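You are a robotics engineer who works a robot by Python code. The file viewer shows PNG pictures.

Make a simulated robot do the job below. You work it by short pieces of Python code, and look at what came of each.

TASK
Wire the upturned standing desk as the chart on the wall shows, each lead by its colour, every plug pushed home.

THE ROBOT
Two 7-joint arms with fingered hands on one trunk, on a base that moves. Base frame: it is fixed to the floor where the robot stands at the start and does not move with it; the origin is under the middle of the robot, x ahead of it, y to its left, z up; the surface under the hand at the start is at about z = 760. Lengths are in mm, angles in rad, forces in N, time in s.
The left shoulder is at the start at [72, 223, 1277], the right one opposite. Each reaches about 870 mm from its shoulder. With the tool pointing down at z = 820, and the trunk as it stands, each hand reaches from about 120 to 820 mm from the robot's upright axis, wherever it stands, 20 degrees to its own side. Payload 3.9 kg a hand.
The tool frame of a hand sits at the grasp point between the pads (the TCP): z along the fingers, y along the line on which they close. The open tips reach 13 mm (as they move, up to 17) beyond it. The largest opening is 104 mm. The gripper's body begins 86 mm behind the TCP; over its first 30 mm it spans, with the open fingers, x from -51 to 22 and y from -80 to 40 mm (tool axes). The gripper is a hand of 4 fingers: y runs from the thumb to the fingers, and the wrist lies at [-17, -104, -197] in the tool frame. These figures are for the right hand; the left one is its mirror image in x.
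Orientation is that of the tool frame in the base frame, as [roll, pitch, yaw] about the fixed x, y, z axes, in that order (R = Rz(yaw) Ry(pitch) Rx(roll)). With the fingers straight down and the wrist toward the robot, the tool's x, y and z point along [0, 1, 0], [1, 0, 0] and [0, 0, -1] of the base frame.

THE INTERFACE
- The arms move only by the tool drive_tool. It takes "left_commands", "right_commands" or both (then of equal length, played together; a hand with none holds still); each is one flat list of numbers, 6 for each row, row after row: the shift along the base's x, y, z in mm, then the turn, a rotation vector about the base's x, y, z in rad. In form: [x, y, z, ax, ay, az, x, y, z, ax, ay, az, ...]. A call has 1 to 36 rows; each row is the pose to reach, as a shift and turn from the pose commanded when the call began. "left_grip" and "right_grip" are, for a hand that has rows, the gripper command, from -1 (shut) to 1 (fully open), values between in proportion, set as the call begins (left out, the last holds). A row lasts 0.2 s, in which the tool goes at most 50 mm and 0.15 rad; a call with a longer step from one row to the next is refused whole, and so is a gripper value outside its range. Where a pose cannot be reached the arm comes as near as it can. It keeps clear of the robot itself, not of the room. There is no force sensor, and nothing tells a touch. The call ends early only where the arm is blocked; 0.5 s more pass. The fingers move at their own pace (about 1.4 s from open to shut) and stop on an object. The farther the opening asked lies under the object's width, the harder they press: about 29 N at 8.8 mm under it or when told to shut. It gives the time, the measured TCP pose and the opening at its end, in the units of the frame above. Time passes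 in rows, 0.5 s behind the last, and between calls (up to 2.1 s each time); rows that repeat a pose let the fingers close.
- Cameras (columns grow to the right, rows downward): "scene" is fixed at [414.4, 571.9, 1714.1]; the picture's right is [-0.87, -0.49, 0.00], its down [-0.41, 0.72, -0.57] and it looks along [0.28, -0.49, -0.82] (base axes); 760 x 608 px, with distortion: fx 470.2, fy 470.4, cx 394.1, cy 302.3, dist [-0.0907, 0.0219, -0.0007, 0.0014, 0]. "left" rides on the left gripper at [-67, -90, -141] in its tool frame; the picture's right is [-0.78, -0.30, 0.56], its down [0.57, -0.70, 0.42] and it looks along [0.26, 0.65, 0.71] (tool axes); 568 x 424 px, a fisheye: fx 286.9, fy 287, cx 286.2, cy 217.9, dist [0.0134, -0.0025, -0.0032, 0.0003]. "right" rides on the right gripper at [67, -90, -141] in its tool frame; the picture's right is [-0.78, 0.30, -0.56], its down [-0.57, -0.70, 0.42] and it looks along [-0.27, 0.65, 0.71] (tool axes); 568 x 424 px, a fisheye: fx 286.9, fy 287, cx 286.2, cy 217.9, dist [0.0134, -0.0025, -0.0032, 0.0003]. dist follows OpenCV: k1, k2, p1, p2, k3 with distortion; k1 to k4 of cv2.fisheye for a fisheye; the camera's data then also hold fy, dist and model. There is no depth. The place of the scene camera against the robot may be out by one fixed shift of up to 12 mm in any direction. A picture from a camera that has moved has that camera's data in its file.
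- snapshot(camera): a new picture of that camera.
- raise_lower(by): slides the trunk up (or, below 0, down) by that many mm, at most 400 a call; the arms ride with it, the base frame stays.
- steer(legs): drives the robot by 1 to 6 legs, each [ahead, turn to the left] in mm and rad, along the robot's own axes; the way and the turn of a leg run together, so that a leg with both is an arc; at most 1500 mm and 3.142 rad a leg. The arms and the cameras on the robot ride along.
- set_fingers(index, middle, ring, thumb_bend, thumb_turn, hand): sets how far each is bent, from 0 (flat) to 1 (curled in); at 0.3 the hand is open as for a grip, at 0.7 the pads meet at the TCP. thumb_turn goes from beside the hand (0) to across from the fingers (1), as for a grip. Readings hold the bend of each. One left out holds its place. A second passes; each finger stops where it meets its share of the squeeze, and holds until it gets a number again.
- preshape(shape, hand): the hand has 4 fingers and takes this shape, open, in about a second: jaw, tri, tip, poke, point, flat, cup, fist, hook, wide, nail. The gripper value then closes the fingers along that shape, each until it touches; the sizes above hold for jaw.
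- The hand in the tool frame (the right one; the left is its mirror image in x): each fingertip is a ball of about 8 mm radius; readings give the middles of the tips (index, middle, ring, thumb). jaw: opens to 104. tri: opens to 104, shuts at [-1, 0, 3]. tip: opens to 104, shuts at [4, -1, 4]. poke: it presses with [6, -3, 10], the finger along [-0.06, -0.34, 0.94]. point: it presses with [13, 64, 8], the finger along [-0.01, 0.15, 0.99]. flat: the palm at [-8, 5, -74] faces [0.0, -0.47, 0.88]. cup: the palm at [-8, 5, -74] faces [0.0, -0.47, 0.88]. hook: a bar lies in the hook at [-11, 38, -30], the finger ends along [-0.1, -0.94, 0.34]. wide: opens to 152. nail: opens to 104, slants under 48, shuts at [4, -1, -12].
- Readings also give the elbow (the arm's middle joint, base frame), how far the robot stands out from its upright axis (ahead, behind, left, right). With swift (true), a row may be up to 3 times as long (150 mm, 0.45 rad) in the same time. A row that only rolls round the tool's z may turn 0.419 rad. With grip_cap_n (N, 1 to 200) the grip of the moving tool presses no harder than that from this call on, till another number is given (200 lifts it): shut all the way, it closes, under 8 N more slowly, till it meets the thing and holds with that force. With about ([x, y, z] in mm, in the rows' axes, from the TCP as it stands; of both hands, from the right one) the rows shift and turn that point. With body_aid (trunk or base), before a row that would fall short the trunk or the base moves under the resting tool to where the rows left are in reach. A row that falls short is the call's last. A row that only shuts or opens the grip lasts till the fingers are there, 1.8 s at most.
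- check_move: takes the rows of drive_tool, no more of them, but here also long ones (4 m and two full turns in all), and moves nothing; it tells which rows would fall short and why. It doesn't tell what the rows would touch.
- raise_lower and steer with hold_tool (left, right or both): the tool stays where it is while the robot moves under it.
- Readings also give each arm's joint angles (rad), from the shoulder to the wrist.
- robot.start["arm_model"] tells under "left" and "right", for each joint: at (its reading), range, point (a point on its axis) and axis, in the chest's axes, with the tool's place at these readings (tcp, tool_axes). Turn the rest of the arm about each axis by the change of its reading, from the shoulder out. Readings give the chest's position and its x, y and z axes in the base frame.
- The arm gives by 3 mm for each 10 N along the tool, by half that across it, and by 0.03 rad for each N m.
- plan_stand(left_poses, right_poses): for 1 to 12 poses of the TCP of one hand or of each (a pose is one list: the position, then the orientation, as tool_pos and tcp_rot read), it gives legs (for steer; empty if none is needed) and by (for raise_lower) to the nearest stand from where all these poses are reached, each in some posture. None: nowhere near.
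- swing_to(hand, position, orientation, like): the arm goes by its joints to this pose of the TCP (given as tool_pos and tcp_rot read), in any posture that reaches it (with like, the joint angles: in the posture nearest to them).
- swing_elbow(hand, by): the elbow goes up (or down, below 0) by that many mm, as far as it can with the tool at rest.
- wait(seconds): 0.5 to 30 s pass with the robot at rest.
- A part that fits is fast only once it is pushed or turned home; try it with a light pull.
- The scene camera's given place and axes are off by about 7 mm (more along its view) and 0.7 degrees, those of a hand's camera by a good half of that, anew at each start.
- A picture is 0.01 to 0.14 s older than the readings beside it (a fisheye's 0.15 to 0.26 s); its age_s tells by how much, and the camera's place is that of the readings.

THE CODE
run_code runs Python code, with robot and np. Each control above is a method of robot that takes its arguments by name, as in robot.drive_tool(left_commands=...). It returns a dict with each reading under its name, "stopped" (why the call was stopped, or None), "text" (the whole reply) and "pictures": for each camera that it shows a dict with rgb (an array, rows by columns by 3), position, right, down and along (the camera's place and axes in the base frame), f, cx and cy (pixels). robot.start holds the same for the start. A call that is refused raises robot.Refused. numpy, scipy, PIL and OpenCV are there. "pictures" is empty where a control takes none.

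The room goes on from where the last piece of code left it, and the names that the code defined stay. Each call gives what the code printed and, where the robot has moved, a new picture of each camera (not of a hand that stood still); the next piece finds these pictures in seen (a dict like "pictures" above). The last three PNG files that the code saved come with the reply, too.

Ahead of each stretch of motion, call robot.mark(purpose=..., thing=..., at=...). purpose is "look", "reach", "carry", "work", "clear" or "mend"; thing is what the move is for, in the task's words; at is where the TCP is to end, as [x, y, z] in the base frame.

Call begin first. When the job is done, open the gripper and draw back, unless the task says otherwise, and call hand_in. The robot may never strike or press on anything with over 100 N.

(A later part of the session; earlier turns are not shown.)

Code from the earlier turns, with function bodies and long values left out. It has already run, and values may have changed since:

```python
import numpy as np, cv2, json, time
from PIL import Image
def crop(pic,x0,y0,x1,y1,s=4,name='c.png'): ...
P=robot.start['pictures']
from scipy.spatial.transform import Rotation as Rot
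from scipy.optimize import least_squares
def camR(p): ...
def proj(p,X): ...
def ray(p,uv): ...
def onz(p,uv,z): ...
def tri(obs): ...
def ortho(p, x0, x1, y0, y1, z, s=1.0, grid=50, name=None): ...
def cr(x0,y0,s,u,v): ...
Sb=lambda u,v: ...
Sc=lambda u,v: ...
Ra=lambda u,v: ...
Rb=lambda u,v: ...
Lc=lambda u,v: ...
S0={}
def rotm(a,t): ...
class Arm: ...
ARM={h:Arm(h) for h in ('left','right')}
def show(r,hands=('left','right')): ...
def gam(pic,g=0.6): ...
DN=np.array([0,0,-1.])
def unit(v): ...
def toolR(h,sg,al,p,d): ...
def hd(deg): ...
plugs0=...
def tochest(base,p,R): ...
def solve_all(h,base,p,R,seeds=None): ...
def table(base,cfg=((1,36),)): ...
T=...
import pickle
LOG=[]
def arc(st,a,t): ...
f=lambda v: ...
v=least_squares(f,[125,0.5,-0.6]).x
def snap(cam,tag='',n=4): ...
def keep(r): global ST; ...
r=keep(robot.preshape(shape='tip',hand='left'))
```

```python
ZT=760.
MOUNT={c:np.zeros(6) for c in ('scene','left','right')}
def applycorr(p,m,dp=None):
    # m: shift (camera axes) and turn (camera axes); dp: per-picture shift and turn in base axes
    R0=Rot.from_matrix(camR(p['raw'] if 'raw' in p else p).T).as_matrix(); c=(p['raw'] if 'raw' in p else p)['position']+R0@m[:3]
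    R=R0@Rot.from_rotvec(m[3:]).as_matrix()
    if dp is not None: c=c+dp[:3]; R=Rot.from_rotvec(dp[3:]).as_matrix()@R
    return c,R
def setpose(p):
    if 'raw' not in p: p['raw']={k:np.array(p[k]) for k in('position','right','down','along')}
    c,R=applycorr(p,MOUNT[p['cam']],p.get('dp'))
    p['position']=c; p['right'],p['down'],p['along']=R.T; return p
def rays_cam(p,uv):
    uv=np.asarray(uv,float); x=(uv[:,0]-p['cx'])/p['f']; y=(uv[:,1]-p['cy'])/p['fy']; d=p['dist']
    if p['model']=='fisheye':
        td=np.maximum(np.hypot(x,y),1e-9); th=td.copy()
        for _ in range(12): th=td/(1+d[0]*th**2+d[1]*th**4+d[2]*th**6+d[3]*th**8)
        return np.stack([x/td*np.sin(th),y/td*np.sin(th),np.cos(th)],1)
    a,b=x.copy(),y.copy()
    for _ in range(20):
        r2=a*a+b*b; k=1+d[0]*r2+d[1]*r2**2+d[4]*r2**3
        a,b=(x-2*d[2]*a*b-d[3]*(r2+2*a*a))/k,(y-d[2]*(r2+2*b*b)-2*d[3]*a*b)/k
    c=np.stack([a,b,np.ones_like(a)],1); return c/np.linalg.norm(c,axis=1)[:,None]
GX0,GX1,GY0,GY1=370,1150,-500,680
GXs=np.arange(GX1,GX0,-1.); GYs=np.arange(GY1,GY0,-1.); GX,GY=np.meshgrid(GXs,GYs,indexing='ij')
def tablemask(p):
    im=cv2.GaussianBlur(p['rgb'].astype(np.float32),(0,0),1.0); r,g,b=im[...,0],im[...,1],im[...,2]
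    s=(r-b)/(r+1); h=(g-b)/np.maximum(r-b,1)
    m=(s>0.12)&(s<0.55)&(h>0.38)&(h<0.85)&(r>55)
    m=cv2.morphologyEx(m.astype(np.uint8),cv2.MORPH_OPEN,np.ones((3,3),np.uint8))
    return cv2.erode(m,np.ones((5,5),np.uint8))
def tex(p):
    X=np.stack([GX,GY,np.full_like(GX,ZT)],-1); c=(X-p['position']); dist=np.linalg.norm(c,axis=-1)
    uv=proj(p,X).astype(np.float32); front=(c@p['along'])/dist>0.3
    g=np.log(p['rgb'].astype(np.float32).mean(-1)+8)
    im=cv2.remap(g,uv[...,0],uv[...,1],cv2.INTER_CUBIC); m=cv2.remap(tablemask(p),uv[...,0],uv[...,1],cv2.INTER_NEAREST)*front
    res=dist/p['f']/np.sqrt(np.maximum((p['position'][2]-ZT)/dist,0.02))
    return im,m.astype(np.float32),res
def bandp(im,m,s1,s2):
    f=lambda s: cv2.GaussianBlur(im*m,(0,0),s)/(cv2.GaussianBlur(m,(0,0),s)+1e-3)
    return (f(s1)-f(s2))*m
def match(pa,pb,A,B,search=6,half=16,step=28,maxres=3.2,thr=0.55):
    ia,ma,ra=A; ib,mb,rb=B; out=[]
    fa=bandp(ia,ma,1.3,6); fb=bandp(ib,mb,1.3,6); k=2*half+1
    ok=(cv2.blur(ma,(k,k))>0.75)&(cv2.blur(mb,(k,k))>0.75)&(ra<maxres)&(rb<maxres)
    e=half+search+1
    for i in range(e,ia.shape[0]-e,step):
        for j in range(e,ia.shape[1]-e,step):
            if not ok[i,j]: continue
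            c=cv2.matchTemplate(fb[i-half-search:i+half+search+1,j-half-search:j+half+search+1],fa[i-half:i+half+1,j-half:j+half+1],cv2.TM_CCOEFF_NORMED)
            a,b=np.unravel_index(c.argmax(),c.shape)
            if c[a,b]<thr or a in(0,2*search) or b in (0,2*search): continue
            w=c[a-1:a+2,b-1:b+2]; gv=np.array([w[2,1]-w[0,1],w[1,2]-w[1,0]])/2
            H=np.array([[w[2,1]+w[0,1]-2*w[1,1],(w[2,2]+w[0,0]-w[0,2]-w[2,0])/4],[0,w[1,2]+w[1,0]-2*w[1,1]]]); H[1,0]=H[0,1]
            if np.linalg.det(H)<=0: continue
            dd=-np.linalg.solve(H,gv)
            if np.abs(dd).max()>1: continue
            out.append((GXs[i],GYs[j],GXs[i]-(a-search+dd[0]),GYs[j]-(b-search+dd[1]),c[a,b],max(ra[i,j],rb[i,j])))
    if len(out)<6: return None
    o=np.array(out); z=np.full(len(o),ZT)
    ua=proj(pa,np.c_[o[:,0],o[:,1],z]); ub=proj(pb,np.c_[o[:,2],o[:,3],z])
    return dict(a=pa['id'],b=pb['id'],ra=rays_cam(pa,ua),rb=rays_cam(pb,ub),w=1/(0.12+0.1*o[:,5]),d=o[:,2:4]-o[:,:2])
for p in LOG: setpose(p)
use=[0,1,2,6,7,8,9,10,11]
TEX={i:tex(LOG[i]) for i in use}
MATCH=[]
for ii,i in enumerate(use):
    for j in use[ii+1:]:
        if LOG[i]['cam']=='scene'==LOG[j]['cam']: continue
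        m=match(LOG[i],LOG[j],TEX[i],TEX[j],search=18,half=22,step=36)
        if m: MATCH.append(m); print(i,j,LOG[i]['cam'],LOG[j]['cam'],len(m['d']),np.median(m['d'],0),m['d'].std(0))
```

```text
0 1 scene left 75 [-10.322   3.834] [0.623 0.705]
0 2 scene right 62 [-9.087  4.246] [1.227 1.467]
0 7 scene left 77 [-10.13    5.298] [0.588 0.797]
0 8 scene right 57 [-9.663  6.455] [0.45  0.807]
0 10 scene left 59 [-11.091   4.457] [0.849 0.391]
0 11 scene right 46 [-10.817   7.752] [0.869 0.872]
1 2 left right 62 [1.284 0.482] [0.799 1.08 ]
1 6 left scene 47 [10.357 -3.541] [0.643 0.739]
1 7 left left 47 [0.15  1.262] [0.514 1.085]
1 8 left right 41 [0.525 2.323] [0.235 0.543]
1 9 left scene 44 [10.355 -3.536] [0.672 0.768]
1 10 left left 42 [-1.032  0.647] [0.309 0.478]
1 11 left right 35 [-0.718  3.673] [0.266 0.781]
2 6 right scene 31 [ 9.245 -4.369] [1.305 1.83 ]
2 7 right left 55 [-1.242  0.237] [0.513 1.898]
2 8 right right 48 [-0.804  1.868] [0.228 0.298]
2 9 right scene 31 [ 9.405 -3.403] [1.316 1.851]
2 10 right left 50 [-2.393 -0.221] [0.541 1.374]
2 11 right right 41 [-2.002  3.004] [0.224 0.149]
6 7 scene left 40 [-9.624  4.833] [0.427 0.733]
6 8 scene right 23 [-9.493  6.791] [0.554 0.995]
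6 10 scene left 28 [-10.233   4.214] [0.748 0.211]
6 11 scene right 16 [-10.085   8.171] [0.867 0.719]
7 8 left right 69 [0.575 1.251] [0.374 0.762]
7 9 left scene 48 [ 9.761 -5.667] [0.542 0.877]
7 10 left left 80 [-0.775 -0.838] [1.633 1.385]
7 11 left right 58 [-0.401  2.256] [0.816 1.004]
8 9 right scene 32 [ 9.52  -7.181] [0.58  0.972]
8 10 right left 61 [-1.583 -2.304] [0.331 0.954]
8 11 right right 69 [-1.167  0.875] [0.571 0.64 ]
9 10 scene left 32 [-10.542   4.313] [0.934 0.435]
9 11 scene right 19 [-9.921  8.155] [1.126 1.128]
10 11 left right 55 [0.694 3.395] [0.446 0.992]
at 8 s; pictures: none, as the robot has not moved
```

```python
def skew(v):
    S=np.zeros(v.shape[:-1]+(3,3)); S[...,0,1]=-v[...,2]; S[...,0,2]=v[...,1]; S[...,1,0]=v[...,2]; S[...,1,2]=-v[...,0]; S[...,2,0]=-v[...,1]; S[...,2,1]=v[...,0]; return S
SIGP,SIGR=0.5,0.0015
def BA(it=6,verbose=True):
    global ZT
    ids=sorted({m['a'] for m in MATCH}|{m['b'] for m in MATCH}); ids=[i for i in ids if LOG[i]['cam']!='scene']
    cams=['scene','left','right']; N=19+6*len(ids); off={i:19+6*k for k,i in enumerate(ids)}
    for i in ids: LOG[i].setdefault('dp',np.zeros(6))
    def one(p,rc):
        R=camR(p).T; r=rc@R.T; t=(ZT-p['position'][2])/r[:,2]; X=p['position']+r*t[:,None]
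        Pm=np.zeros((len(r),2,3)); Pm[:,0,0]=Pm[:,1,1]=1; Pm[:,:,2]=-r[:,:2]/r[:,2:3]
        Jt=Pm; Jr=-Pm@skew(r*t[:,None]); Jz=r[:,:2]/r[:,2:3]
        idx=list(range(6*cams.index(p['cam']),6*cams.index(p['cam'])+6))+[18]; J=[Jt@R,Jr@R,Jz[...,None]]
        if p['id'] in off: idx+=list(range(off[p['id']],off[p['id']]+6)); J+=[Jt,Jr]
        return X[:,:2],np.concatenate(J,2),idx
    for k in range(it):
        H=np.zeros((N,N)); g=np.zeros(N); rs=[]
        for m in MATCH:
            Xa,Ja,ia=one(LOG[m['a']],m['ra']); Xb,Jb,ib=one(LOG[m['b']],m['rb'])
            e=Xa-Xb; n=np.linalg.norm(e,axis=1); m['e']=n; rs.append(n)
            w=m['w']**2/(1+(n*m['w']/(1.5 if k>1 else 30))**2)
            J=np.concatenate([Ja,-Jb],2).reshape(len(e)*2,-1); idx=np.array(ia+ib); W=np.repeat(w,2)
            np.add.at(H,(idx[:,None],idx[None,:]),J.T@(J*W[:,None])); np.add.at(g,idx,J.T@(W*e.ravel()))
        x=np.zeros(N); s=np.zeros(N)
        for c,cn in enumerate(cams):
            x[6*c:6*c+6]=MOUNT[cn]; s[6*c:6*c+6]=[8]*3+[0.01]*3 if c==0 else [3]*3+[0.006]*3
        x[18]=ZT-760; s[18]=8
        for i in ids: x[off[i]:off[i]+6]=LOG[i]['dp']; s[off[i]:off[i]+6]=np.array([SIGP]*3+[SIGR]*3)*(3 if LOG[i]['tag']=='start' else 1)
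        H+=np.diag(1/s**2); g+=x/s**2; dx=-np.linalg.solve(H,g)
        for c,cn in enumerate(cams): MOUNT[cn]=MOUNT[cn]+dx[6*c:6*c+6]
        ZT+=dx[18]
        for i in ids: LOG[i]['dp']=LOG[i]['dp']+dx[off[i]:off[i]+6]
        for p in LOG: setpose(p)
    if verbose:
        sd=np.sqrt(np.diag(np.linalg.inv(H)))
        print('median res',np.median(np.concatenate(rs)),'ZT',ZT,sd[18])
        for c,cn in enumerate(cams): print(cn,MOUNT[cn]*[1,1,1,1e3,1e3,1e3],sd[6*c:6*c+6]*[1,1,1,1e3,1e3,1e3])
        for i in ids[-12:]: print(i,LOG[i]['cam'],LOG[i]['tag'],LOG[i]['dp']*[1,1,1,1e3,1e3,1e3])
BA()
TEX={i:tex(LOG[i]) for i in use}
MATCH=[]
for ii,i in enumerate(use):
    for j in use[ii+1:]:
        if LOG[i]['cam']=='scene'==LOG[j]['cam']: continue
        m=match(LOG[i],LOG[j],TEX[i],TEX[j],search=4)
        if m: MATCH.append(m)
BA()
```

```text
median res 0.15255687931232387 ZT 763.0993587721699 2.345035324568295
scene [  3.644  -3.568  -0.317 -10.508   3.85   -5.755] [2.619 2.101 3.173 0.31  1.654 2.391]
left [-1.096 -1.863 -0.197 -8.674  3.713 -0.514] [2.078 2.073 2.042 1.868 1.579 2.258]
right [-0.859  1.384  1.752  1.027 -4.979 -1.675] [2.011 2.016 2.018 1.868 1.589 2.258]
1 left start [ 1.397  0.385 -0.819  0.241 -3.218 -0.967]
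2 right start [ 1.692  1.947 -1.106 -0.719 -2.055  0.037]
7 left afterdrive [-0.184  0.195 -0.235 -0.529  0.079 -1.507]
8 right afterdrive [-0.734  0.193 -0.035  0.396  0.563 -0.48 ]
10 left lowered [ 0.065 -0.231  0.369  0.593  0.823  1.841]
11 right lowered [ 0.516 -0.401  0.095 -0.1   -0.213  0.718]
median res 0.1705597721407664 ZT 765.4722174389178 2.342384640711367
scene [  4.513  -4.767   4.387 -10.697   3.591  -5.551] [2.601 2.087 3.159 0.208 1.628 2.385]
left [-0.044 -2.625 -0.343 -8.385  3.35  -0.441] [2.077 2.072 2.041 1.858 1.564 2.252]
right [-0.93   1.275  1.381  1.029 -4.738 -1.354] [2.01  2.015 2.018 1.858 1.571 2.25 ]
1 left start [ 3.015  0.545 -0.839  0.06  -2.447 -1.003]
2 right start [ 3.183  1.881 -1.211 -0.407 -1.565  0.281]
7 left afterdrive [-0.306  0.179 -0.583 -0.572 -0.057 -1.528]
8 right afterdrive [-0.868  0.165 -0.323  0.474  0.437 -0.442]
10 left lowered [ 0.006 -0.246  0.715  0.656  0.844  1.862]
11 right lowered [ 0.482 -0.337  0.402 -0.219 -0.151  0.633]
at 8 s; pictures: none, as the robot has not moved
```

```python
from scipy.spatial.transform import Slerp, RotationSpline
from scipy.interpolate import CubicSpline, PchipInterpolator
def meas(h,r=None):
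    r=r or ST; return np.array(r[h+'_tool_pos'],float),Rot.from_euler('xyz',r[h+'_tcp_rot']).as_matrix()
CMD={h:meas(h) for h in ARM}
def rv(R): return Rot.from_matrix(R).as_rotvec()
def Rv(v): return Rot.from_rotvec(v).as_matrix()
def densepath(start,wps,smooth=0.12):
    ps=[start]+list(wps); Pp=[];Q=[]
    for (p0,R0),(p1,R1) in zip(ps[:-1],ps[1:]):
        w=rv(R1@R0.T); L=max(np.linalg.norm(p1-p0)/45,np.linalg.norm(w)/0.135); n=max(2,int(L*20))
        for t in np.arange(n)/n: Pp.append(p0+(p1-p0)*t); Q.append(Rot.from_matrix(Rv(w*t)@R0).as_quat())
    Pp.append(ps[-1][0]); Q.append(Rot.from_matrix(ps[-1][1]).as_quat()); Pp=np.array(Pp); Q=np.array(Q)
    for i in range(1,len(Q)):
        if Q[i]@Q[i-1]<0: Q[i]*=-1
    if len(wps)>1 and smooth:
        k=min(12,len(Pp)//4)
        if k>0:
            def sm(A):
                B=np.vstack([2*A[0]-A[k:0:-1],A,2*A[-1]-A[-2:-k-2:-1]]); ker=np.hanning(2*k+3)[1:-1]; ker/=ker.sum()
                return np.stack([np.convolve(B[:,j],ker,'valid') for j in range(A.shape[1])],1)
            Pp=sm(Pp); Q=sm(Q)
    return Pp,Rot.from_quat(Q)
def sample(start,wps,v=40,w=0.13,n=None,ease=True):
    Pp,Q=densepath(start,wps)
    ds=np.maximum(np.linalg.norm(np.diff(Pp,axis=0),axis=1)/v,(Q[1:]*Q[:-1].inv()).magnitude()/w)+1e-9; s=np.r_[0,np.cumsum(ds)]
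    def prof(n):
        sp=np.ones(n)
        if ease and n>=4: sp[0]=0.6; sp[-1]=0.4; sp[-2]=0.75
        return sp
    if n is None:
        n=max(1,int(np.ceil(s[-1]-1e-6)))
        while prof(n).sum()<s[-1]-1e-6: n+=1
    sp=prof(n); t=np.minimum(np.cumsum(sp)/sp.sum()*s[-1],s[-1])
    pp=np.stack([np.interp(t,s,Pp[:,j]) for j in range(3)],1); RR=Slerp(s,Q)(t).as_matrix()
    return list(zip(pp,RR))
def rows(start,poses): return [float(x) for p,R in poses for x in np.r_[p-start[0],rv(R@start[1].T)]]
def basenow():
    c=ST['chest position']; a=np.array(ST['chest axes']); return (c[0],c[1],np.arctan2(a[0][1],a[0][0]),c[2])
def simik(h,poses,q=None):
    a=ARM[h]; q=np.array(ST[h+'_joint angles']) if q is None else q; b=basenow(); out=[]
    for p,R in poses:
        pc,Rc=tochest(b,p,R); q,ep,er=a.ik(pc,Rc,q,it=30,mid=0.03); el=rotm([0,0,1],b[2])@a.fk(q,True)[2][3]+[b[0],b[1],b[3]]
        out.append((q,ep,er,np.minimum(q-a.rng[:,0],a.rng[:,1]-q).min(),el))
    return out
def check(h,wps,**k):
    ps=sample(CMD[h],wps,**k)
    if len(ps)>36: ps2=sample(CMD[h],wps,n=36)
    else: ps2=ps
    r=robot.check_move(**{h+'_commands':rows(CMD[h],ps2)}); print(len(ps),'rows;',r['text']); return r
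def gval(mm): return float(np.clip(-1+2*mm/104,-1,1))
def go(left=None,right=None,lg=None,rg=None,v=40,w=0.13,cap=None,quiet=False,ease=True,hold=0):
    W={h:x for h,x in (('left',left),('right',right)) if x is not None}
    n=max(len(sample(CMD[h],x,v,w,ease=ease)) for h,x in W.items())
    PS={h:sample(CMD[h],x,v,w,n=n,ease=ease) for h,x in W.items()}
    for h in PS: PS[h]+= [PS[h][-1]]*hold
    n+=hold
    for i in range(0,n,36):
        kw={h+'_commands':rows(CMD[h],PS[h][i:i+36]) for h in PS}
        if lg is not None: kw['left_grip']=lg
        if rg is not None: kw['right_grip']=rg
        if cap is not None: kw['grip_cap_n']=cap
        r=keep(robot.drive_tool(**kw))
        for h in PS: CMD[h]=PS[h][i:i+36][-1]
        if r['stopped']:
            print('STOPPED',r['stopped']); print(r['text'][:600])
            for h in PS: CMD[h]=meas(h)
            break
    if not quiet:
        for h in PS:
            p,R=meas(h); print(h,'t',r['time'],'pos',p,'err',p-CMD[h][0],rv(R@CMD[h][1].T),'open',r[h+'_opening'],'tips',r[h+'_fingertips'][0],r[h+'_fingertips'][3],'q',r[h+'_joint angles'],'elbow',r[h+'_elbow'],'chest z',r['chest position'][2])
    return r
PINCH={'right':np.array([4.,-1,3]),'left':np.array([-4.,-1,3])}
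def pose_at(h,X,R): return (np.asarray(X,float)-R@PINCH[h],R)
Rg=toolR('left',1,36,hd(-75),DN)
pre=pose_at('left',[670,358,830],Rg)
r=check('left',[pre]); print(r.keys())
for o in simik('left',sample(CMD['left'],[pre])): print(o)
s=LOG[0]
for nm,uv in dict(Lfoot=(168,403),Lfoot2=(133,385),Lplate=(202,385),Lplate2=(167,423),Rfoot=(410,177),Rfoot2=(389,167),Rfoot3=(423,165)).items(): print(nm,onz(s,uv,805))
ortho(LOG[10],620,900,250,600,768,4,grid=20,name='a.png');
```

```text
7 rows; every row is in reach
left fingertips at the last pose, as now bent (base frame): [[728.0, 367.0, 835.0], [658.0, 395.0, 857.0], [649.0, 413.0, 852.0], [611.0, 347.0, 829.0]]
dict_keys(['stopped', 'text', 'every row is in reach', 'left fingertips at the last pose, as now bent (base frame)', 'pictures'])
(array([ 0.134, -0.156,  0.164,  2.483, -0.048, -1.934, -0.135]), np.float64(6.610164683930276e-06), np.float64(1.3393055622691453e-08), np.float64(0.029999999999999805), array([397.065, 222.477, 904.208]))
(array([ 0.106, -0.304,  0.31 ,  2.483, -0.022, -1.856, -0.217]), np.float64(0.0001242541294308434), np.float64(2.3590978221079111e-07), np.float64(0.029999999999999805), array([381.959, 187.001, 910.128]))
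(array([-0.014, -0.273,  0.378,  2.483,  0.166, -1.762, -0.127]), np.float64(0.0009361734254613363), np.float64(1.5452789282138869e-06), np.float64(0.029999999999999805), array([351.464, 203.008, 902.66 ]))
(array([-0.148, -0.213,  0.426,  2.46 ,  0.366, -1.641, -0.027]), np.float64(0.0), np.float64(7.314661597409226e-17), np.float64(0.05373229015222414), array([315.917, 225.878, 898.315]))
(array([-0.259, -0.165,  0.474,  2.41 ,  0.544, -1.514,  0.04 ]), np.float64(1.7053025658242404e-13), np.float64(1.0194373329257614e-16), np.float64(0.10366565532685446), array([284.689, 244.012, 899.568]))
(array([-0.339, -0.117,  0.495,  2.358,  0.676, -1.409,  0.084]), np.float64(2.3437142008433856e-13), np.float64(1.904621348046545e-16), np.float64(0.15571437965927482), array([262.069, 259.7  , 903.057]))
(array([-0.393, -0.07 ,  0.49 ,  2.325,  0.753, -1.336,  0.118]), np.float64(8.038873388460929e-14), np.float64(1.6578884552890958e-16), np.float64(0.18790946045526713), array([246.877, 273.948, 906.856]))
Lfoot [994.798 483.122 805.   ]
Lfoot2 [1090.556  493.092  805.   ]
Lplate [960.131 415.177 805.   ]
Lplate2 [965.744 516.09  805.   ]
Rfoot [ 887.85  -369.136  805.   ]
Rfoot2 [ 961.673 -376.581  805.   ]
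Rfoot3 [ 880.031 -434.37   805.   ]
at 8 s; pictures: scene, a.png
```

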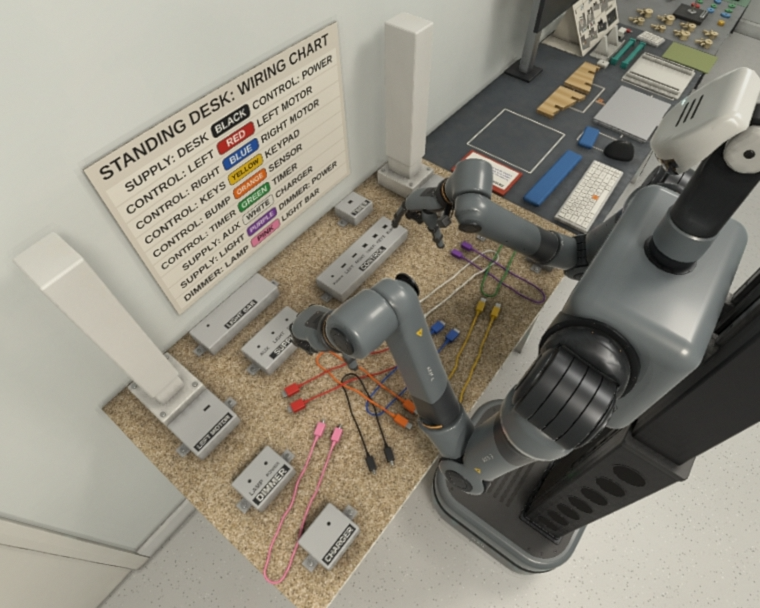

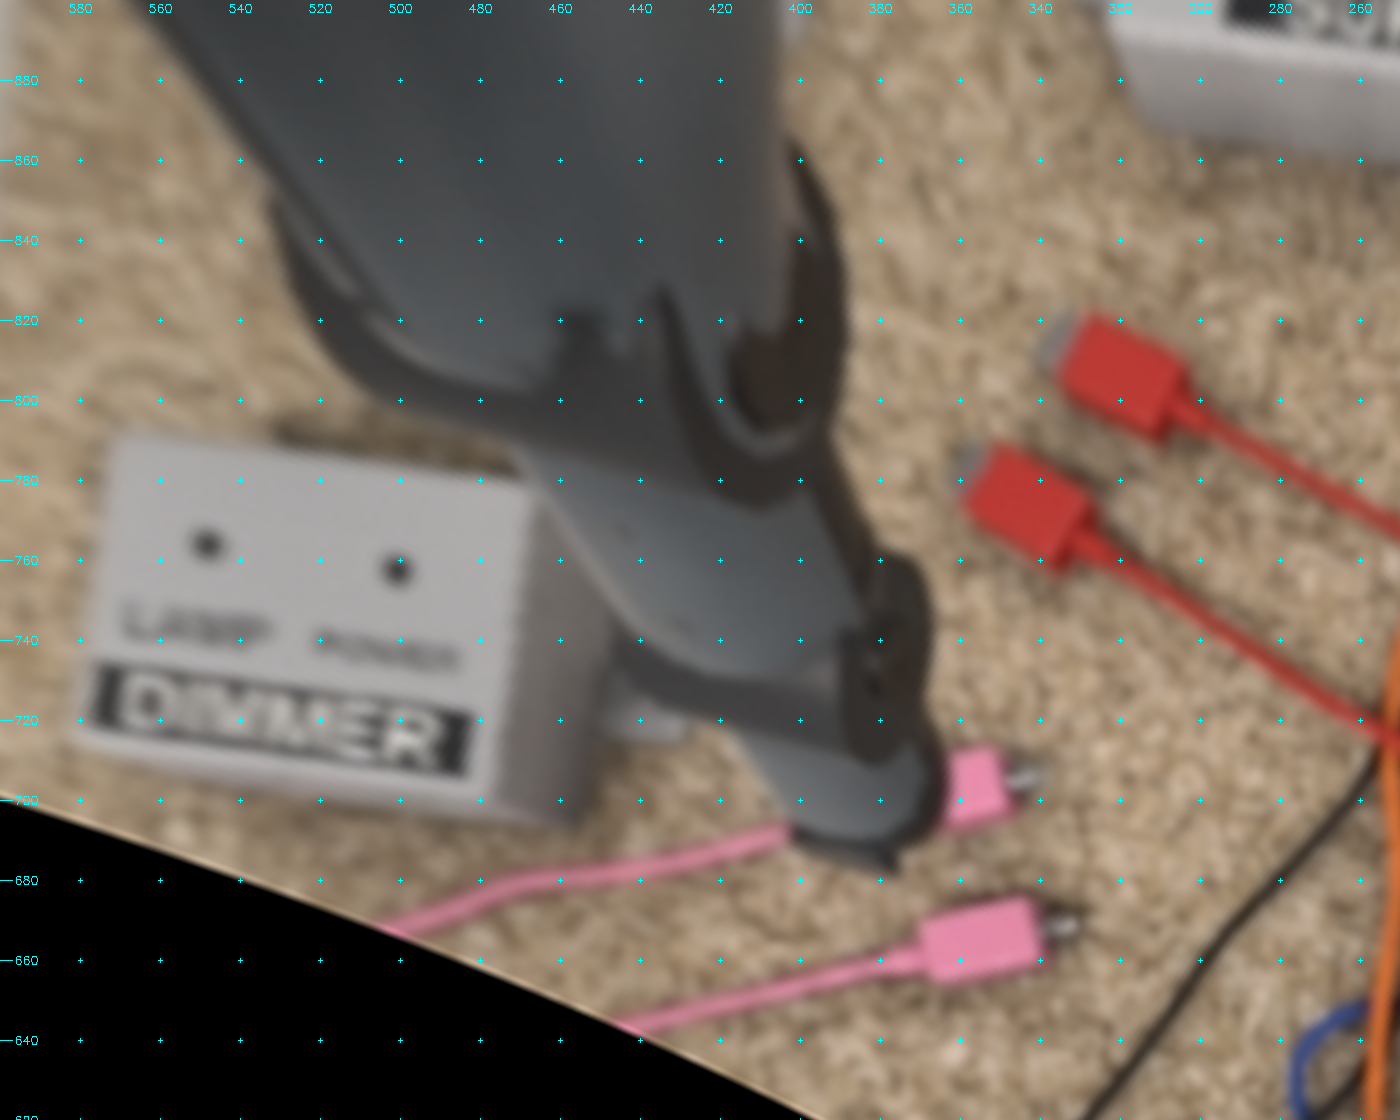

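```python
def addview(p,others=None,search=5,maxn=10):
    setpose(p); TEX[p['id']]=tex(p); T=TEX[p['id']]; n=0
    good=(T[1]>0)&(T[2]<2.5)
    sc=[]
    for j,U in TEX.items():
        if j==p['id']: continue
        sc.append((((good[::6,::6]&(U[1][::6,::6]>0))/np.maximum(U[2][::6,::6],T[2][::6,::6])**2).sum(),j))
    for s_,j in sorted(sc,reverse=True)[:maxn]:
        m=match(LOG[j],p,TEX[j],T,search=search)
        if m: MATCH.append(m); n+=len(m['d'])
    return n
Rg=toolR('left',1,36,hd(-77),DN)
pre=pose_at('left',[665,355,830],Rg)
robot.mark(purpose='reach',thing='pink lead, near plug',at=[665,355,772])
r=go(left=[pre],lg=gval(28)); print(r['text'])
pl=snap('left','pre pinkB'); ps=setpose(snap('scene')); pr=snap('right','idle')
print(addview(pl,search=10),addview(pr)); BA()
crop(pl,160,130,420,390,5,'a.png'); crop(ps,250,330,450,530,6,'b.png')
```

```text
left t 9.6 pos [666.5 360.7 829.8] err [ 1.65   0.604 -0.276] [-0.005  0.001 -0.002] open 28.2 tips [-8.9, 18.6, 4.3] [0.6, -22.3, 3.6] q [-0.417, -0.031, 0.482, 2.33, 0.803, -1.337, 0.117] elbow [238.0, 285.1, 907.1] chest z 1182.7
time: 9.6
left_tool_pos: [666.5, 360.7, 829.8]
left_tcp_rot: [-3.139, 0.633, 1.797]
left_opening: 28.2
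left_shape: tip
left_bend: [0.61, 0.93, 0.95, 0.6, 1.0]
left_fingertips: [[-8.9, 18.6, 4.3], [10.7, -4.6, -46.1], [30.2, -6.6, -53.9], [0.6, -22.3, 3.6]]
left_joint angles: [-0.417, -0.031, 0.482, 2.33, 0.803, -1.337, 0.117]
left_elbow: [238.0, 285.1, 907.1]
right_tool_pos: [724.4, -98.3, 919.7]
right_tcp_rot: [3.141, 0.001, 1.446]
right_opening: 97.9
right_shape: tip
right_bend: [0.32, 0.93, 0.95, 0.3, 0.98]
right_fingertips: [[11.9, 58.6, 2.7], [-10.7, -3.1, -45.7], [-29.5, -7.9, -53.8], [0.1, -60.0, 1.1]]
right_joint angles: [0.232, 0.225, -0.552, 2.185, -0.072, -1.731, 0.639]
right_elbow: [372.3, -228.4, 912.3]
left joints allow a turn about the tool's z of: [3.491, -1.396]
trunk travel left (down, up): [-635.0, 305.0]
robot x, y, heading: [235.7, 59.4, -0.124]
stands out: [569.0, 235.0, 490.0, 339.0]
chest position: [239.5, 59.1, 1182.7]
chest axes: [[0.9921, -0.1252, -0.0001], [0.1252, 0.9921, -0.0002], [0.0001, 0.0002, 1.0]]
615 837
median res 0.15863168697009578 ZT 763.676757170802 1.277678177146421
scene [  7.613  -7.953   7.255 -10.77    3.231  -5.622] [1.932 0.864 2.859 0.188 1.086 1.563]
left [ 4.662 -5.608 -0.896 -8.749  2.833  0.76 ] [1.162 1.051 1.926 1.093 1.263 1.586]
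right [ 3.488  4.319  3.848  1.548 -4.818 -1.513] [0.973 1.327 1.776 1.335 1.157 1.572]
1 left start [ 2.284  0.53  -1.106 -1.144 -2.771 -0.335]
2 right start [ 2.164  1.929 -1.935 -0.447 -1.25  -0.004]
7 left afterdrive [-0.126  0.236 -0.881 -1.788 -0.458 -0.901]
8 right afterdrive [-0.982  0.327 -1.085  0.439  0.503 -0.787]
10 left lowered [ 0.247 -0.187  0.31  -0.557  0.509  2.509]
11 right lowered [ 0.427 -0.165 -0.464 -0.266 -0.     0.282]
12 left pre pinkB [-0.337  0.084  0.759  2.444  0.63  -1.762]
14 right idle [ 0.281 -0.517  1.691  0.086 -0.272  0.754]
at 10 s; pictures: scene, left, a.png, b.png
```

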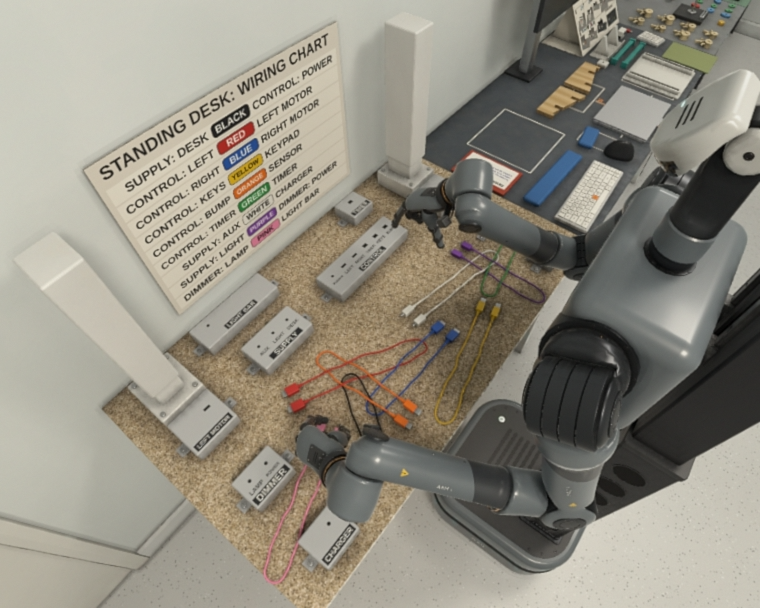

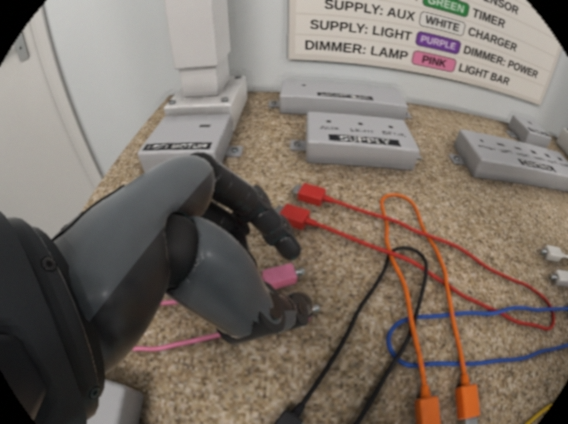

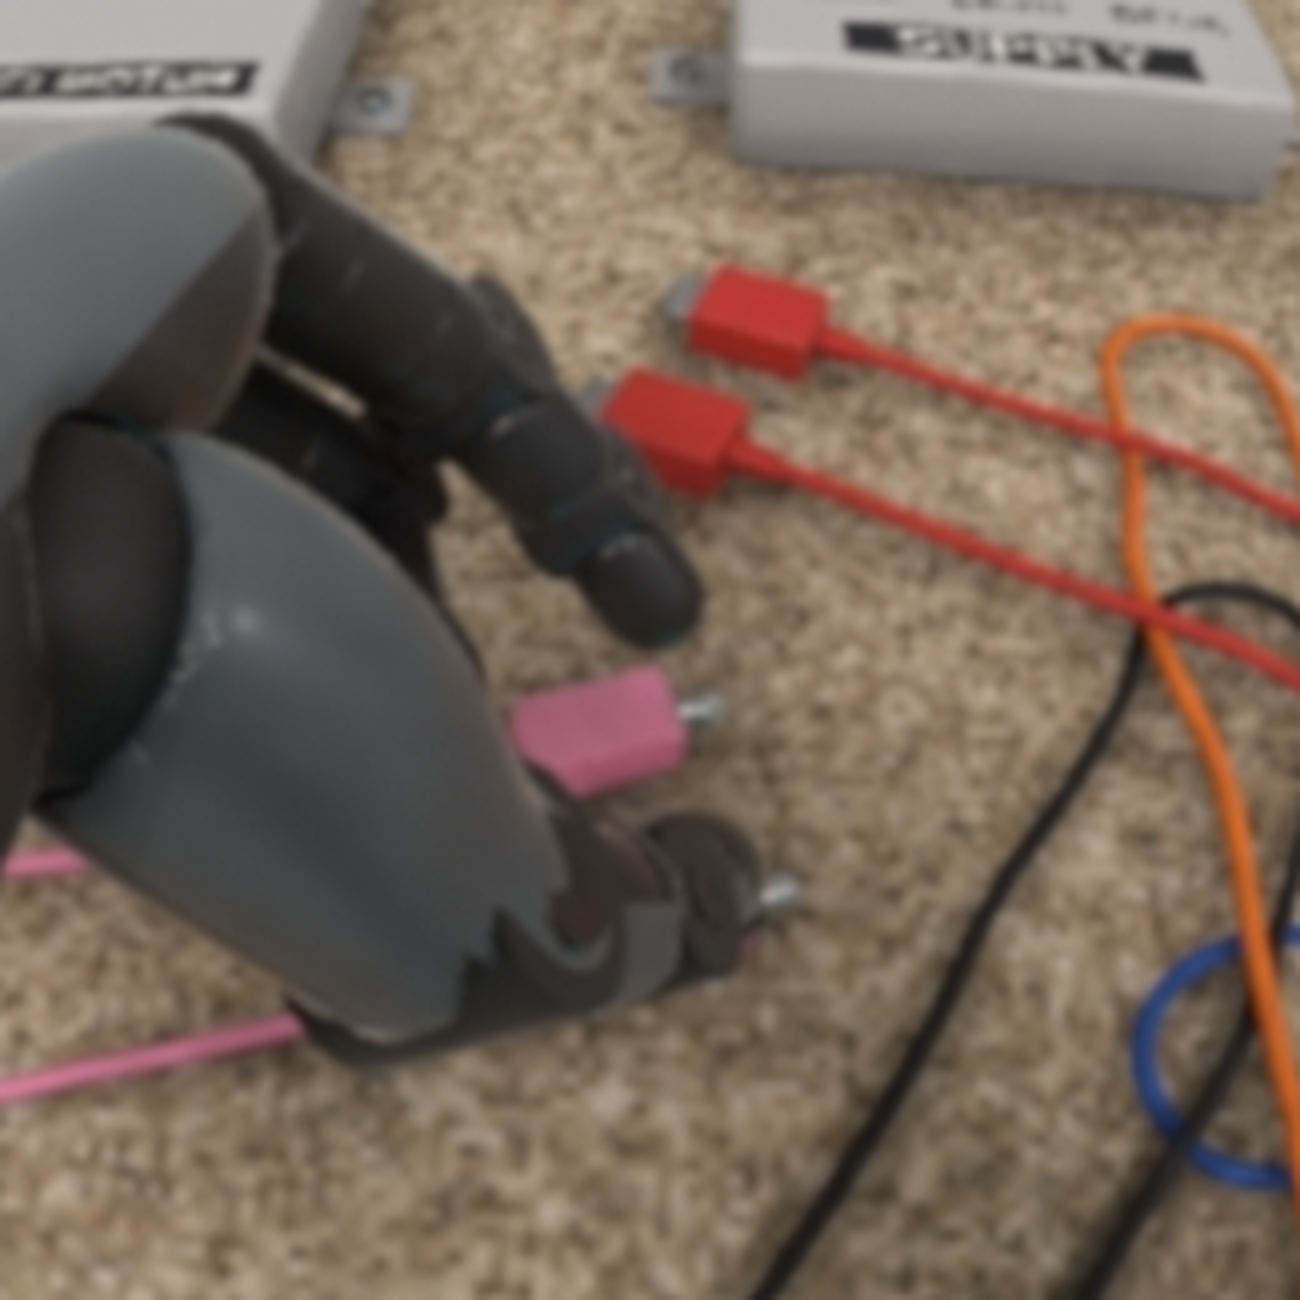

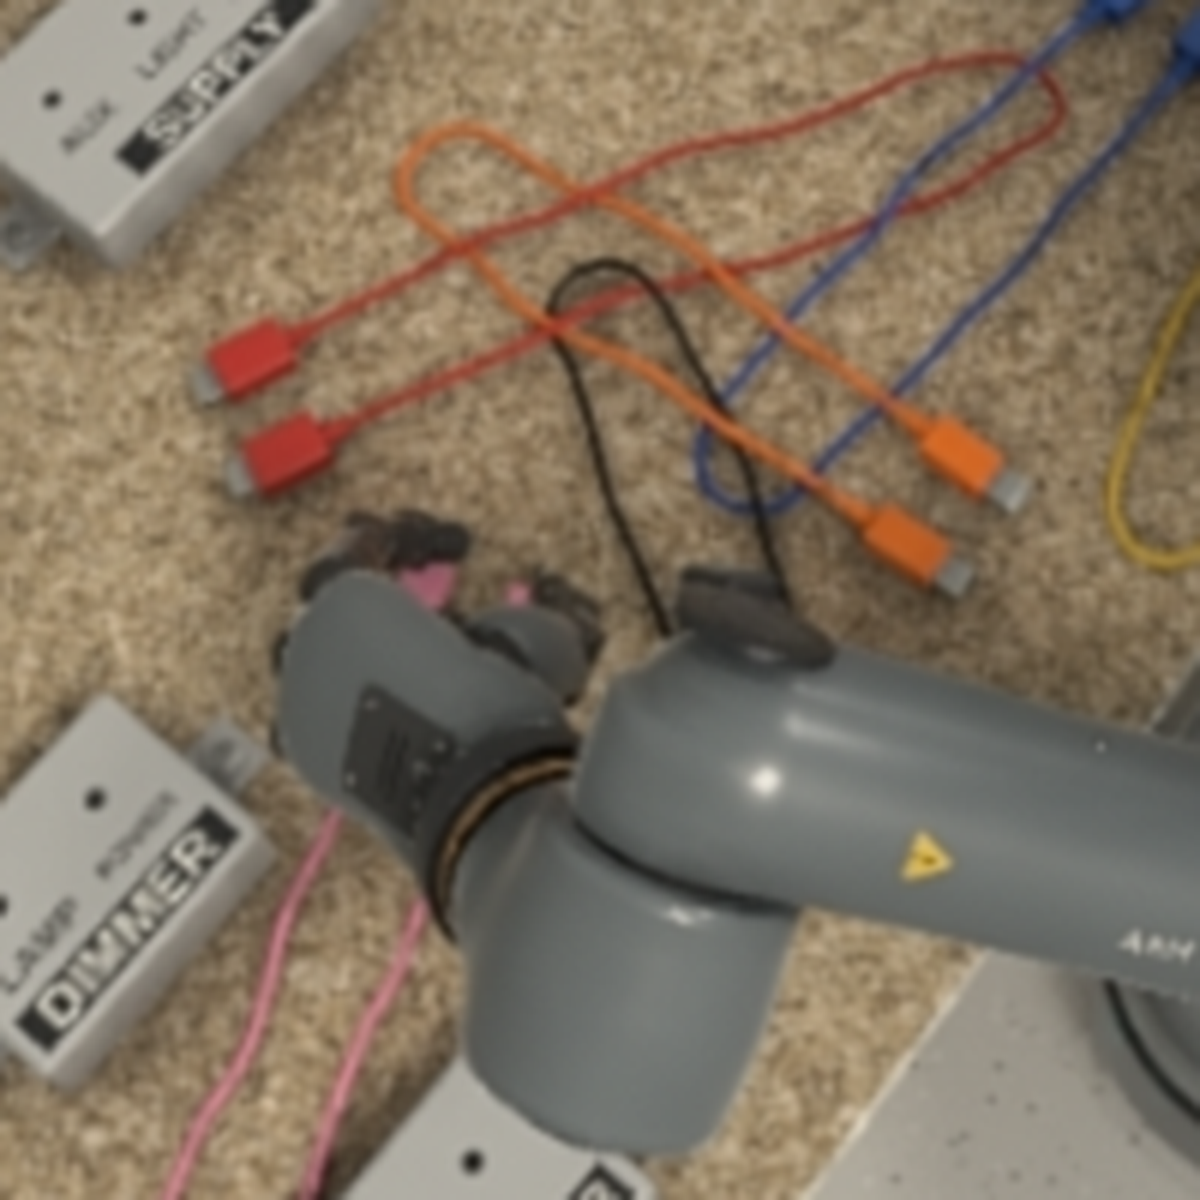

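```python
def view(p,center,half=60,s=10,polys=(),pts=(),circ=(),name='a.png',g=1.0):
    c=np.round(proj(p,center) if len(center)==3 else center).astype(int); x0,y0=c[0]-half,c[1]-half
    src=(p['rgb']/255.)**g*255
    M=np.array([[1/s,0,x0+0.5/s-0.5],[0,1/s,y0+0.5/s-0.5]])
    im=np.clip(cv2.warpAffine(src.astype(np.float32),M,(2*half*s,2*half*s),flags=cv2.INTER_CUBIC|cv2.WARP_INVERSE_MAP),0,255).astype(np.uint8).copy()
    T=lambda uv: (np.asarray(uv)-[x0,y0]+0.5)*s-0.5
    for X,col in polys:
        q=T(proj(p,X)); cv2.polylines(im,[np.round(q*16).astype(np.int32)],False,col,1,cv2.LINE_AA,4)
    for X,col in pts:
        q=T(proj(p,X)); cv2.drawMarker(im,tuple(np.round(q).astype(int).tolist()),col,cv2.MARKER_CROSS,11,1)
    for X,rad,col in circ:
        a=unit(X-p['position']); e1=unit(np.cross(a,[0.1,0.2,1])); e2=np.cross(a,e1); t=np.linspace(0,2*np.pi,40)[:,None]
        q=T(proj(p,X+rad*(np.cos(t)*e1+np.sin(t)*e2))); cv2.polylines(im,[np.round(q*16).astype(np.int32)],False,col,1,cv2.LINE_AA,4)
    if name: Image.fromarray(im).save(name)
    return im,(x0,y0,s)
def rawpic(p): q=dict(p); q.update(p['raw']); return q
def mountpic(p):
    q=dict(p); c,R=applycorr(p,MOUNT[p['cam']]); q['position']=c; q['right'],q['down'],q['along']=R.T; return q
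def tips(h,r):
    p,R=meas(h,r); return p+np.array(r[h+'_fingertips'])@R.T
def tipcheck(p,name):
    h=p['cam']; T=tips(h,p['r']); c=T[[0,3]].mean(0); uv=proj(rawpic(p),c); hf=int(max(60,np.linalg.norm(proj(rawpic(p),T[0])-uv)+25))
    a,_=view(rawpic(p),uv,hf,600//hf//2*1+1,circ=[(T[i],8,(0,255,255)) for i in (0,1,3)],name=None,g=0.6)
    b,_=view(mountpic(p),uv,hf,600//hf//2*1+1,circ=[(T[i],8,(255,255,0)) for i in (0,1,3)],name=None,g=0.6)
    Image.fromarray(np.hstack([a,b])).save(name)
tipcheck(pl,'a.png'); tipcheck(pr,'b.png')
for p in LOG:
    if p['cam']!='scene' and p['id']>5:
        t,R=meas(p['cam'],p['r']); print(p['id'],p['cam'],(p['raw']['position']-t)@R,rv(R.T@camR(p['raw']).T))
```

```text
7 left [ -66.971  -92.393 -140.812] [-0.629 -0.822 -2.441]
8 right [  66.998  -89.939 -139.914] [-0.628  0.819  2.442]
10 left [ -67.031  -91.276 -141.013] [-0.626 -0.824 -2.438]
11 right [  68.249  -89.592 -141.015] [-0.628  0.818  2.444]
12 left [ -68.219  -93.488 -140.586] [-0.631 -0.821 -2.441]
14 right [  68.249  -89.425 -141.121] [-0.627  0.817  2.444]
at 10 s; pictures: a.png, b.png
```

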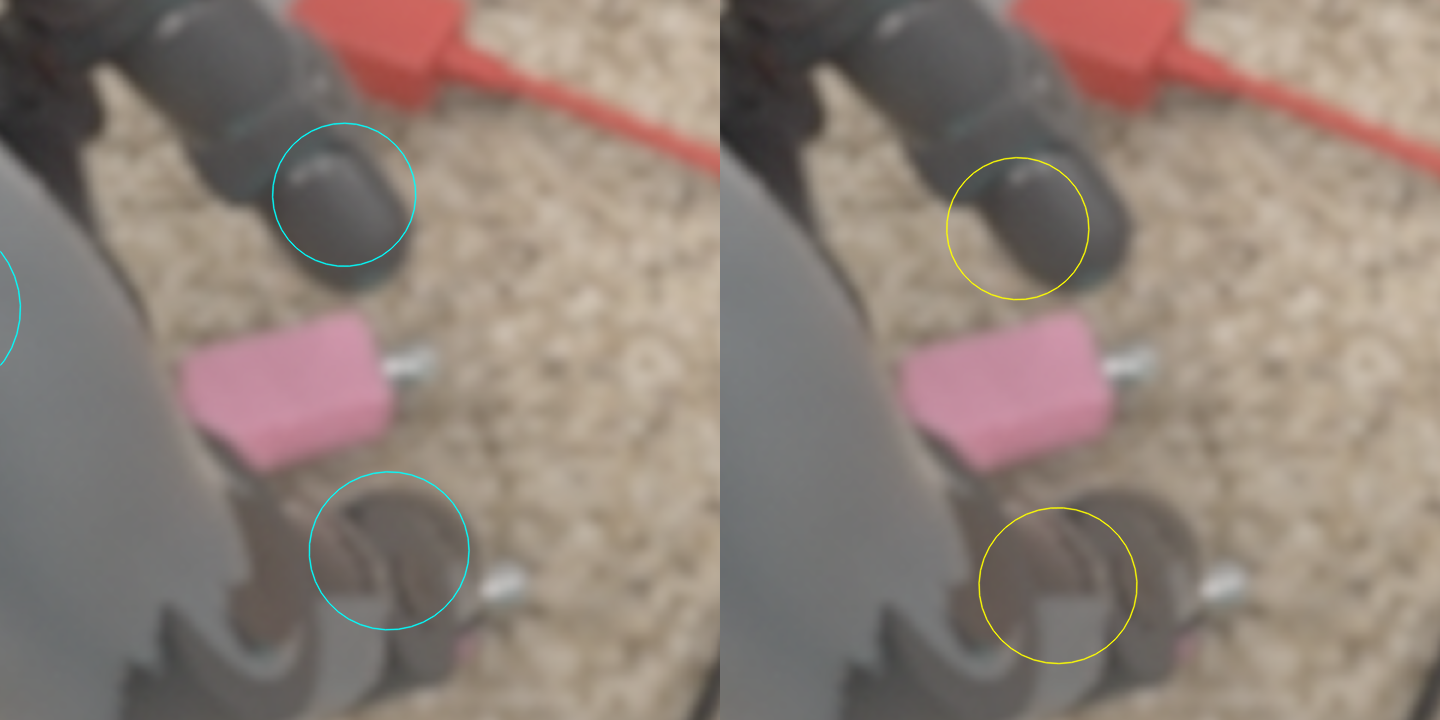

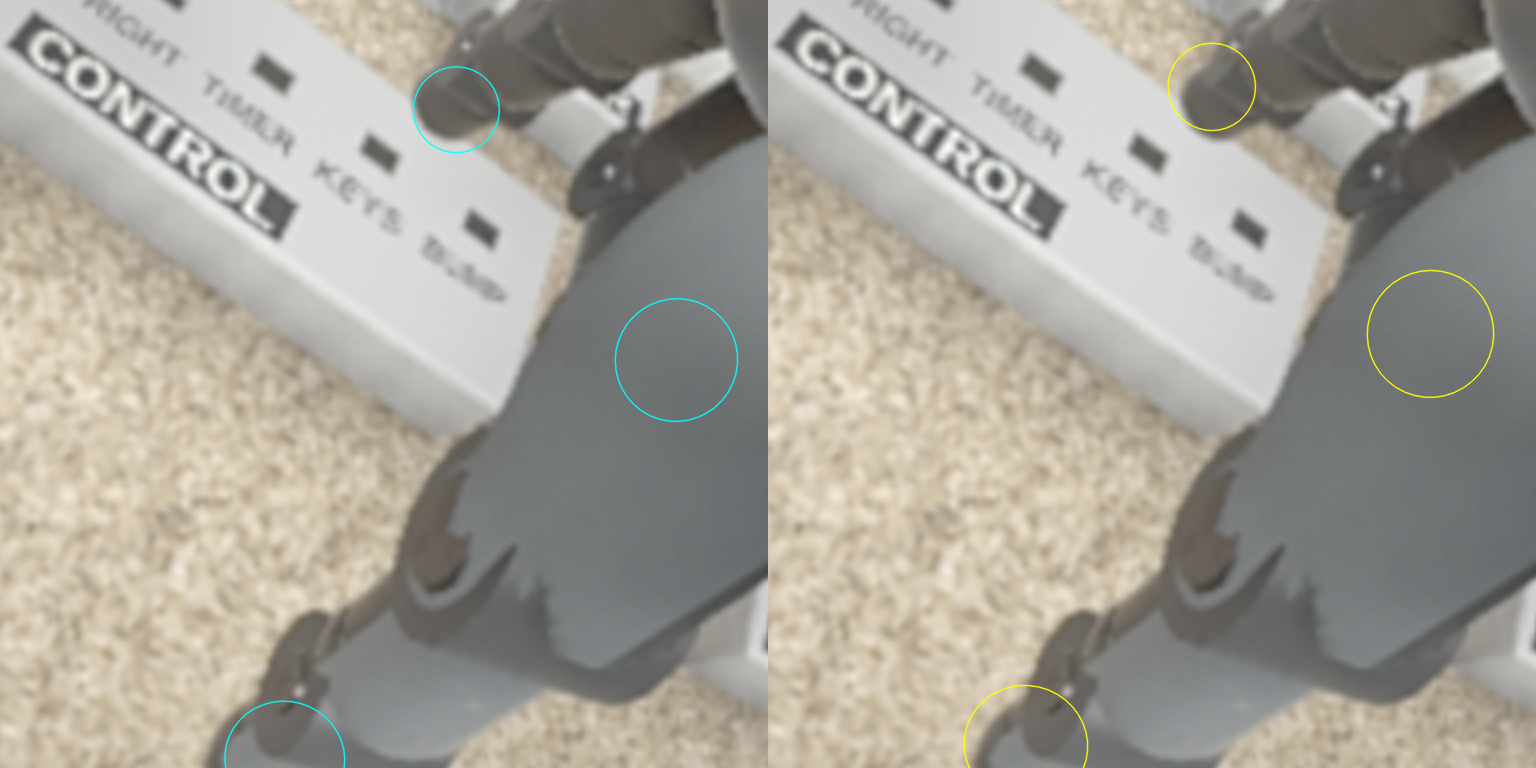

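```python
for k in range(3):
    r=keep(robot.wait(seconds=0.5))
    for h in ARM:
        p=robot.snapshot(camera=h)['pictures'][h]; t,R=meas(h)
        print(r['time'],h,t,r[h+'_tcp_rot'],p['position'],(p['position']-t)@R,rv(R.T@camR(p).T),r['chest position'],r[h+'_fingertips'][0],r[h+'_fingertips'][3])
print(pl['raw']['position'],CMD['left'][0])
print(repr(p['right']),float(p['right'][0]))
```

```text
10.1 left [666.5 360.5 830. ] [-3.139, 0.63, 1.797] [569.5 366.9 984. ] [ -68.11   -93.459 -140.686] [-0.63  -0.821 -2.441] [239.5, 58.9, 1182.6] [-8.8, 21.1, 3.2] [-0.1, -23.2, 3.1]
10.1 right [724.3 -98.5 919.5] [-3.141, 0.001, 1.446] [ 644.1  -19.5 1060.5] [  68.262  -89.493 -141.015] [-0.628  0.818  2.444] [239.5, 58.9, 1182.6] [11.9, 58.6, 2.7] [0.1, -60.0, 1.1]
10.6 left [666.6 360.4 830.1] [-3.139, 0.63, 1.797] [569.8 367.3 984.9] [ -68.224  -93.154 -141.594] [-0.63  -0.82  -2.441] [239.5, 58.9, 1182.6] [-8.8, 21.1, 3.2] [-0.1, -23.2, 3.1]
10.6 right [724.4 -98.5 919.6] [3.141, 0.001, 1.446] [ 644.1  -19.6 1060.6] [  68.15   -89.413 -141.121] [-0.628  0.817  2.444] [239.5, 58.9, 1182.6] [11.9, 58.6, 2.7] [0.1, -60.0, 1.1]
11.1 left [666.6 360.4 830.1] [-3.139, 0.63, 1.797] [569.8 367.3 984.9] [ -68.224  -93.154 -141.594] [-0.63  -0.82  -2.441] [239.5, 58.9, 1182.6] [-8.8, 21.1, 3.2] [-0.1, -23.2, 3.1]
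11.1 right [724.4 -98.5 919.6] [3.141, 0.001, 1.446] [ 644.1  -19.5 1060.6] [  68.249  -89.425 -141.121] [-0.628  0.817  2.444] [239.5, 58.9, 1182.6] [11.9, 58.6, 2.7] [0.1, -60.0, 1.1]
[569.4 367.4 983.7] [664.85  360.096 830.076]
array([ 0.197, -0.807,  0.556]) 0.1966
at 11 s; pictures: scene
```

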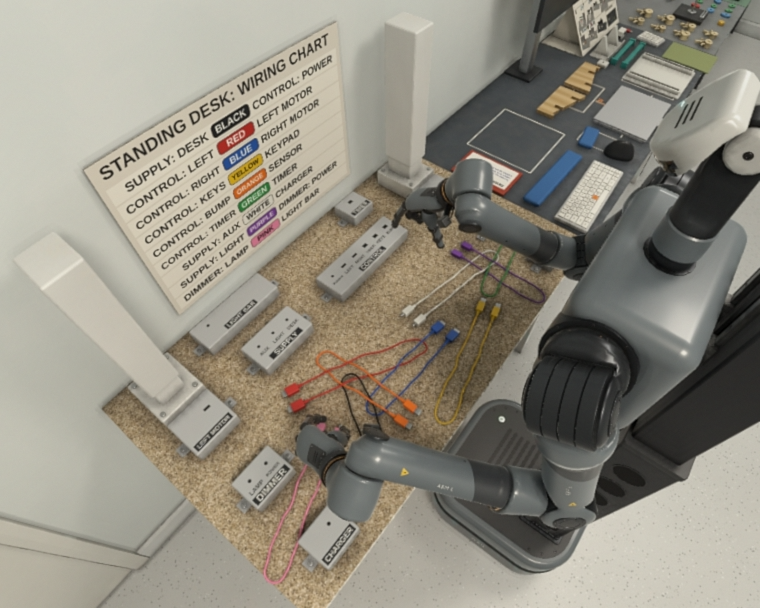

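```python
for i in (0,1,2): LOG[i]['r']={k:v for k,v in robot.start.items() if k not in ('pictures','arm_model')}
NOM={}
for h,i in (('left',1),('right',2)):
    t,R=meas(h,LOG[i]['r']); p=LOG[i]['raw']; print(h,(p['position']-t)@R)
    NOM[h]=(np.array([67. if h=='right' else -67.,-90,-141]),R.T@Rot.from_matrix(camR(p).T).as_matrix())
for p in LOG:
    if 'given' not in p: p['given']=dict(p['raw'])
def usemode(mode):
    for p in LOG:
        if p['cam']=='scene' or p['id'] in (4,5): continue
        if mode=='A': p['raw']=dict(p['given'])
        else:
            t,R=meas(p['cam'],p['r']); Rc=R@NOM[p['cam']][1]
            p['raw']=dict(position=t+R@NOM[p['cam']][0],right=Rc[:,0],down=Rc[:,1],along=Rc[:,2])
        setpose(p)
usemode('B'); BA()
pl2=snap('left','pre pinkB'); pl2['given']={k:np.array(pl2[k]) for k in('position','right','down','along')}; pl2['raw']=dict(pl2['given']); usemode('B')
tipcheck(pl2,'a.png'); tipcheck(pr,'b.png')
```

```text
left [ -66.831  -91.996 -141.688]
right [  66.367  -90.378 -142.03 ]
median res 0.15901618917491286 ZT 761.3129665075037 1.2776125921840924
scene [  6.117  -6.51    4.52  -10.771   3.987  -4.507] [1.933 0.864 2.859 0.187 1.084 1.56 ]
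left [ 4.514 -3.078 -1.406 -6.075  2.549 -0.137] [1.162 1.051 1.926 1.092 1.262 1.584]
right [ 1.878  3.928  4.653  1.052 -4.906 -1.014] [0.973 1.327 1.775 1.334 1.156 1.571]
1 left start [ 1.576  1.05  -0.323  0.025 -0.301 -0.96 ]
2 right start [ 0.628  0.789 -0.411 -0.689 -1.552 -0.761]
7 left afterdrive [-0.331  0.37  -0.953 -2.074 -0.673 -0.083]
8 right afterdrive [-1.289 -0.414 -1.666  0.24  -0.058  0.061]
10 left lowered [ 1.106 -0.26   0.067 -1.963 -0.535  0.33 ]
11 right lowered [ 0.6    0.283 -0.331 -0.337 -0.183 -0.219]
12 left pre pinkB [-0.939 -0.059  1.027  3.365  2.531 -1.254]
14 right idle [ 0.613 -0.086  1.934  0.404  0.517  0.454]
at 11 s; pictures: a.png, b.png
```

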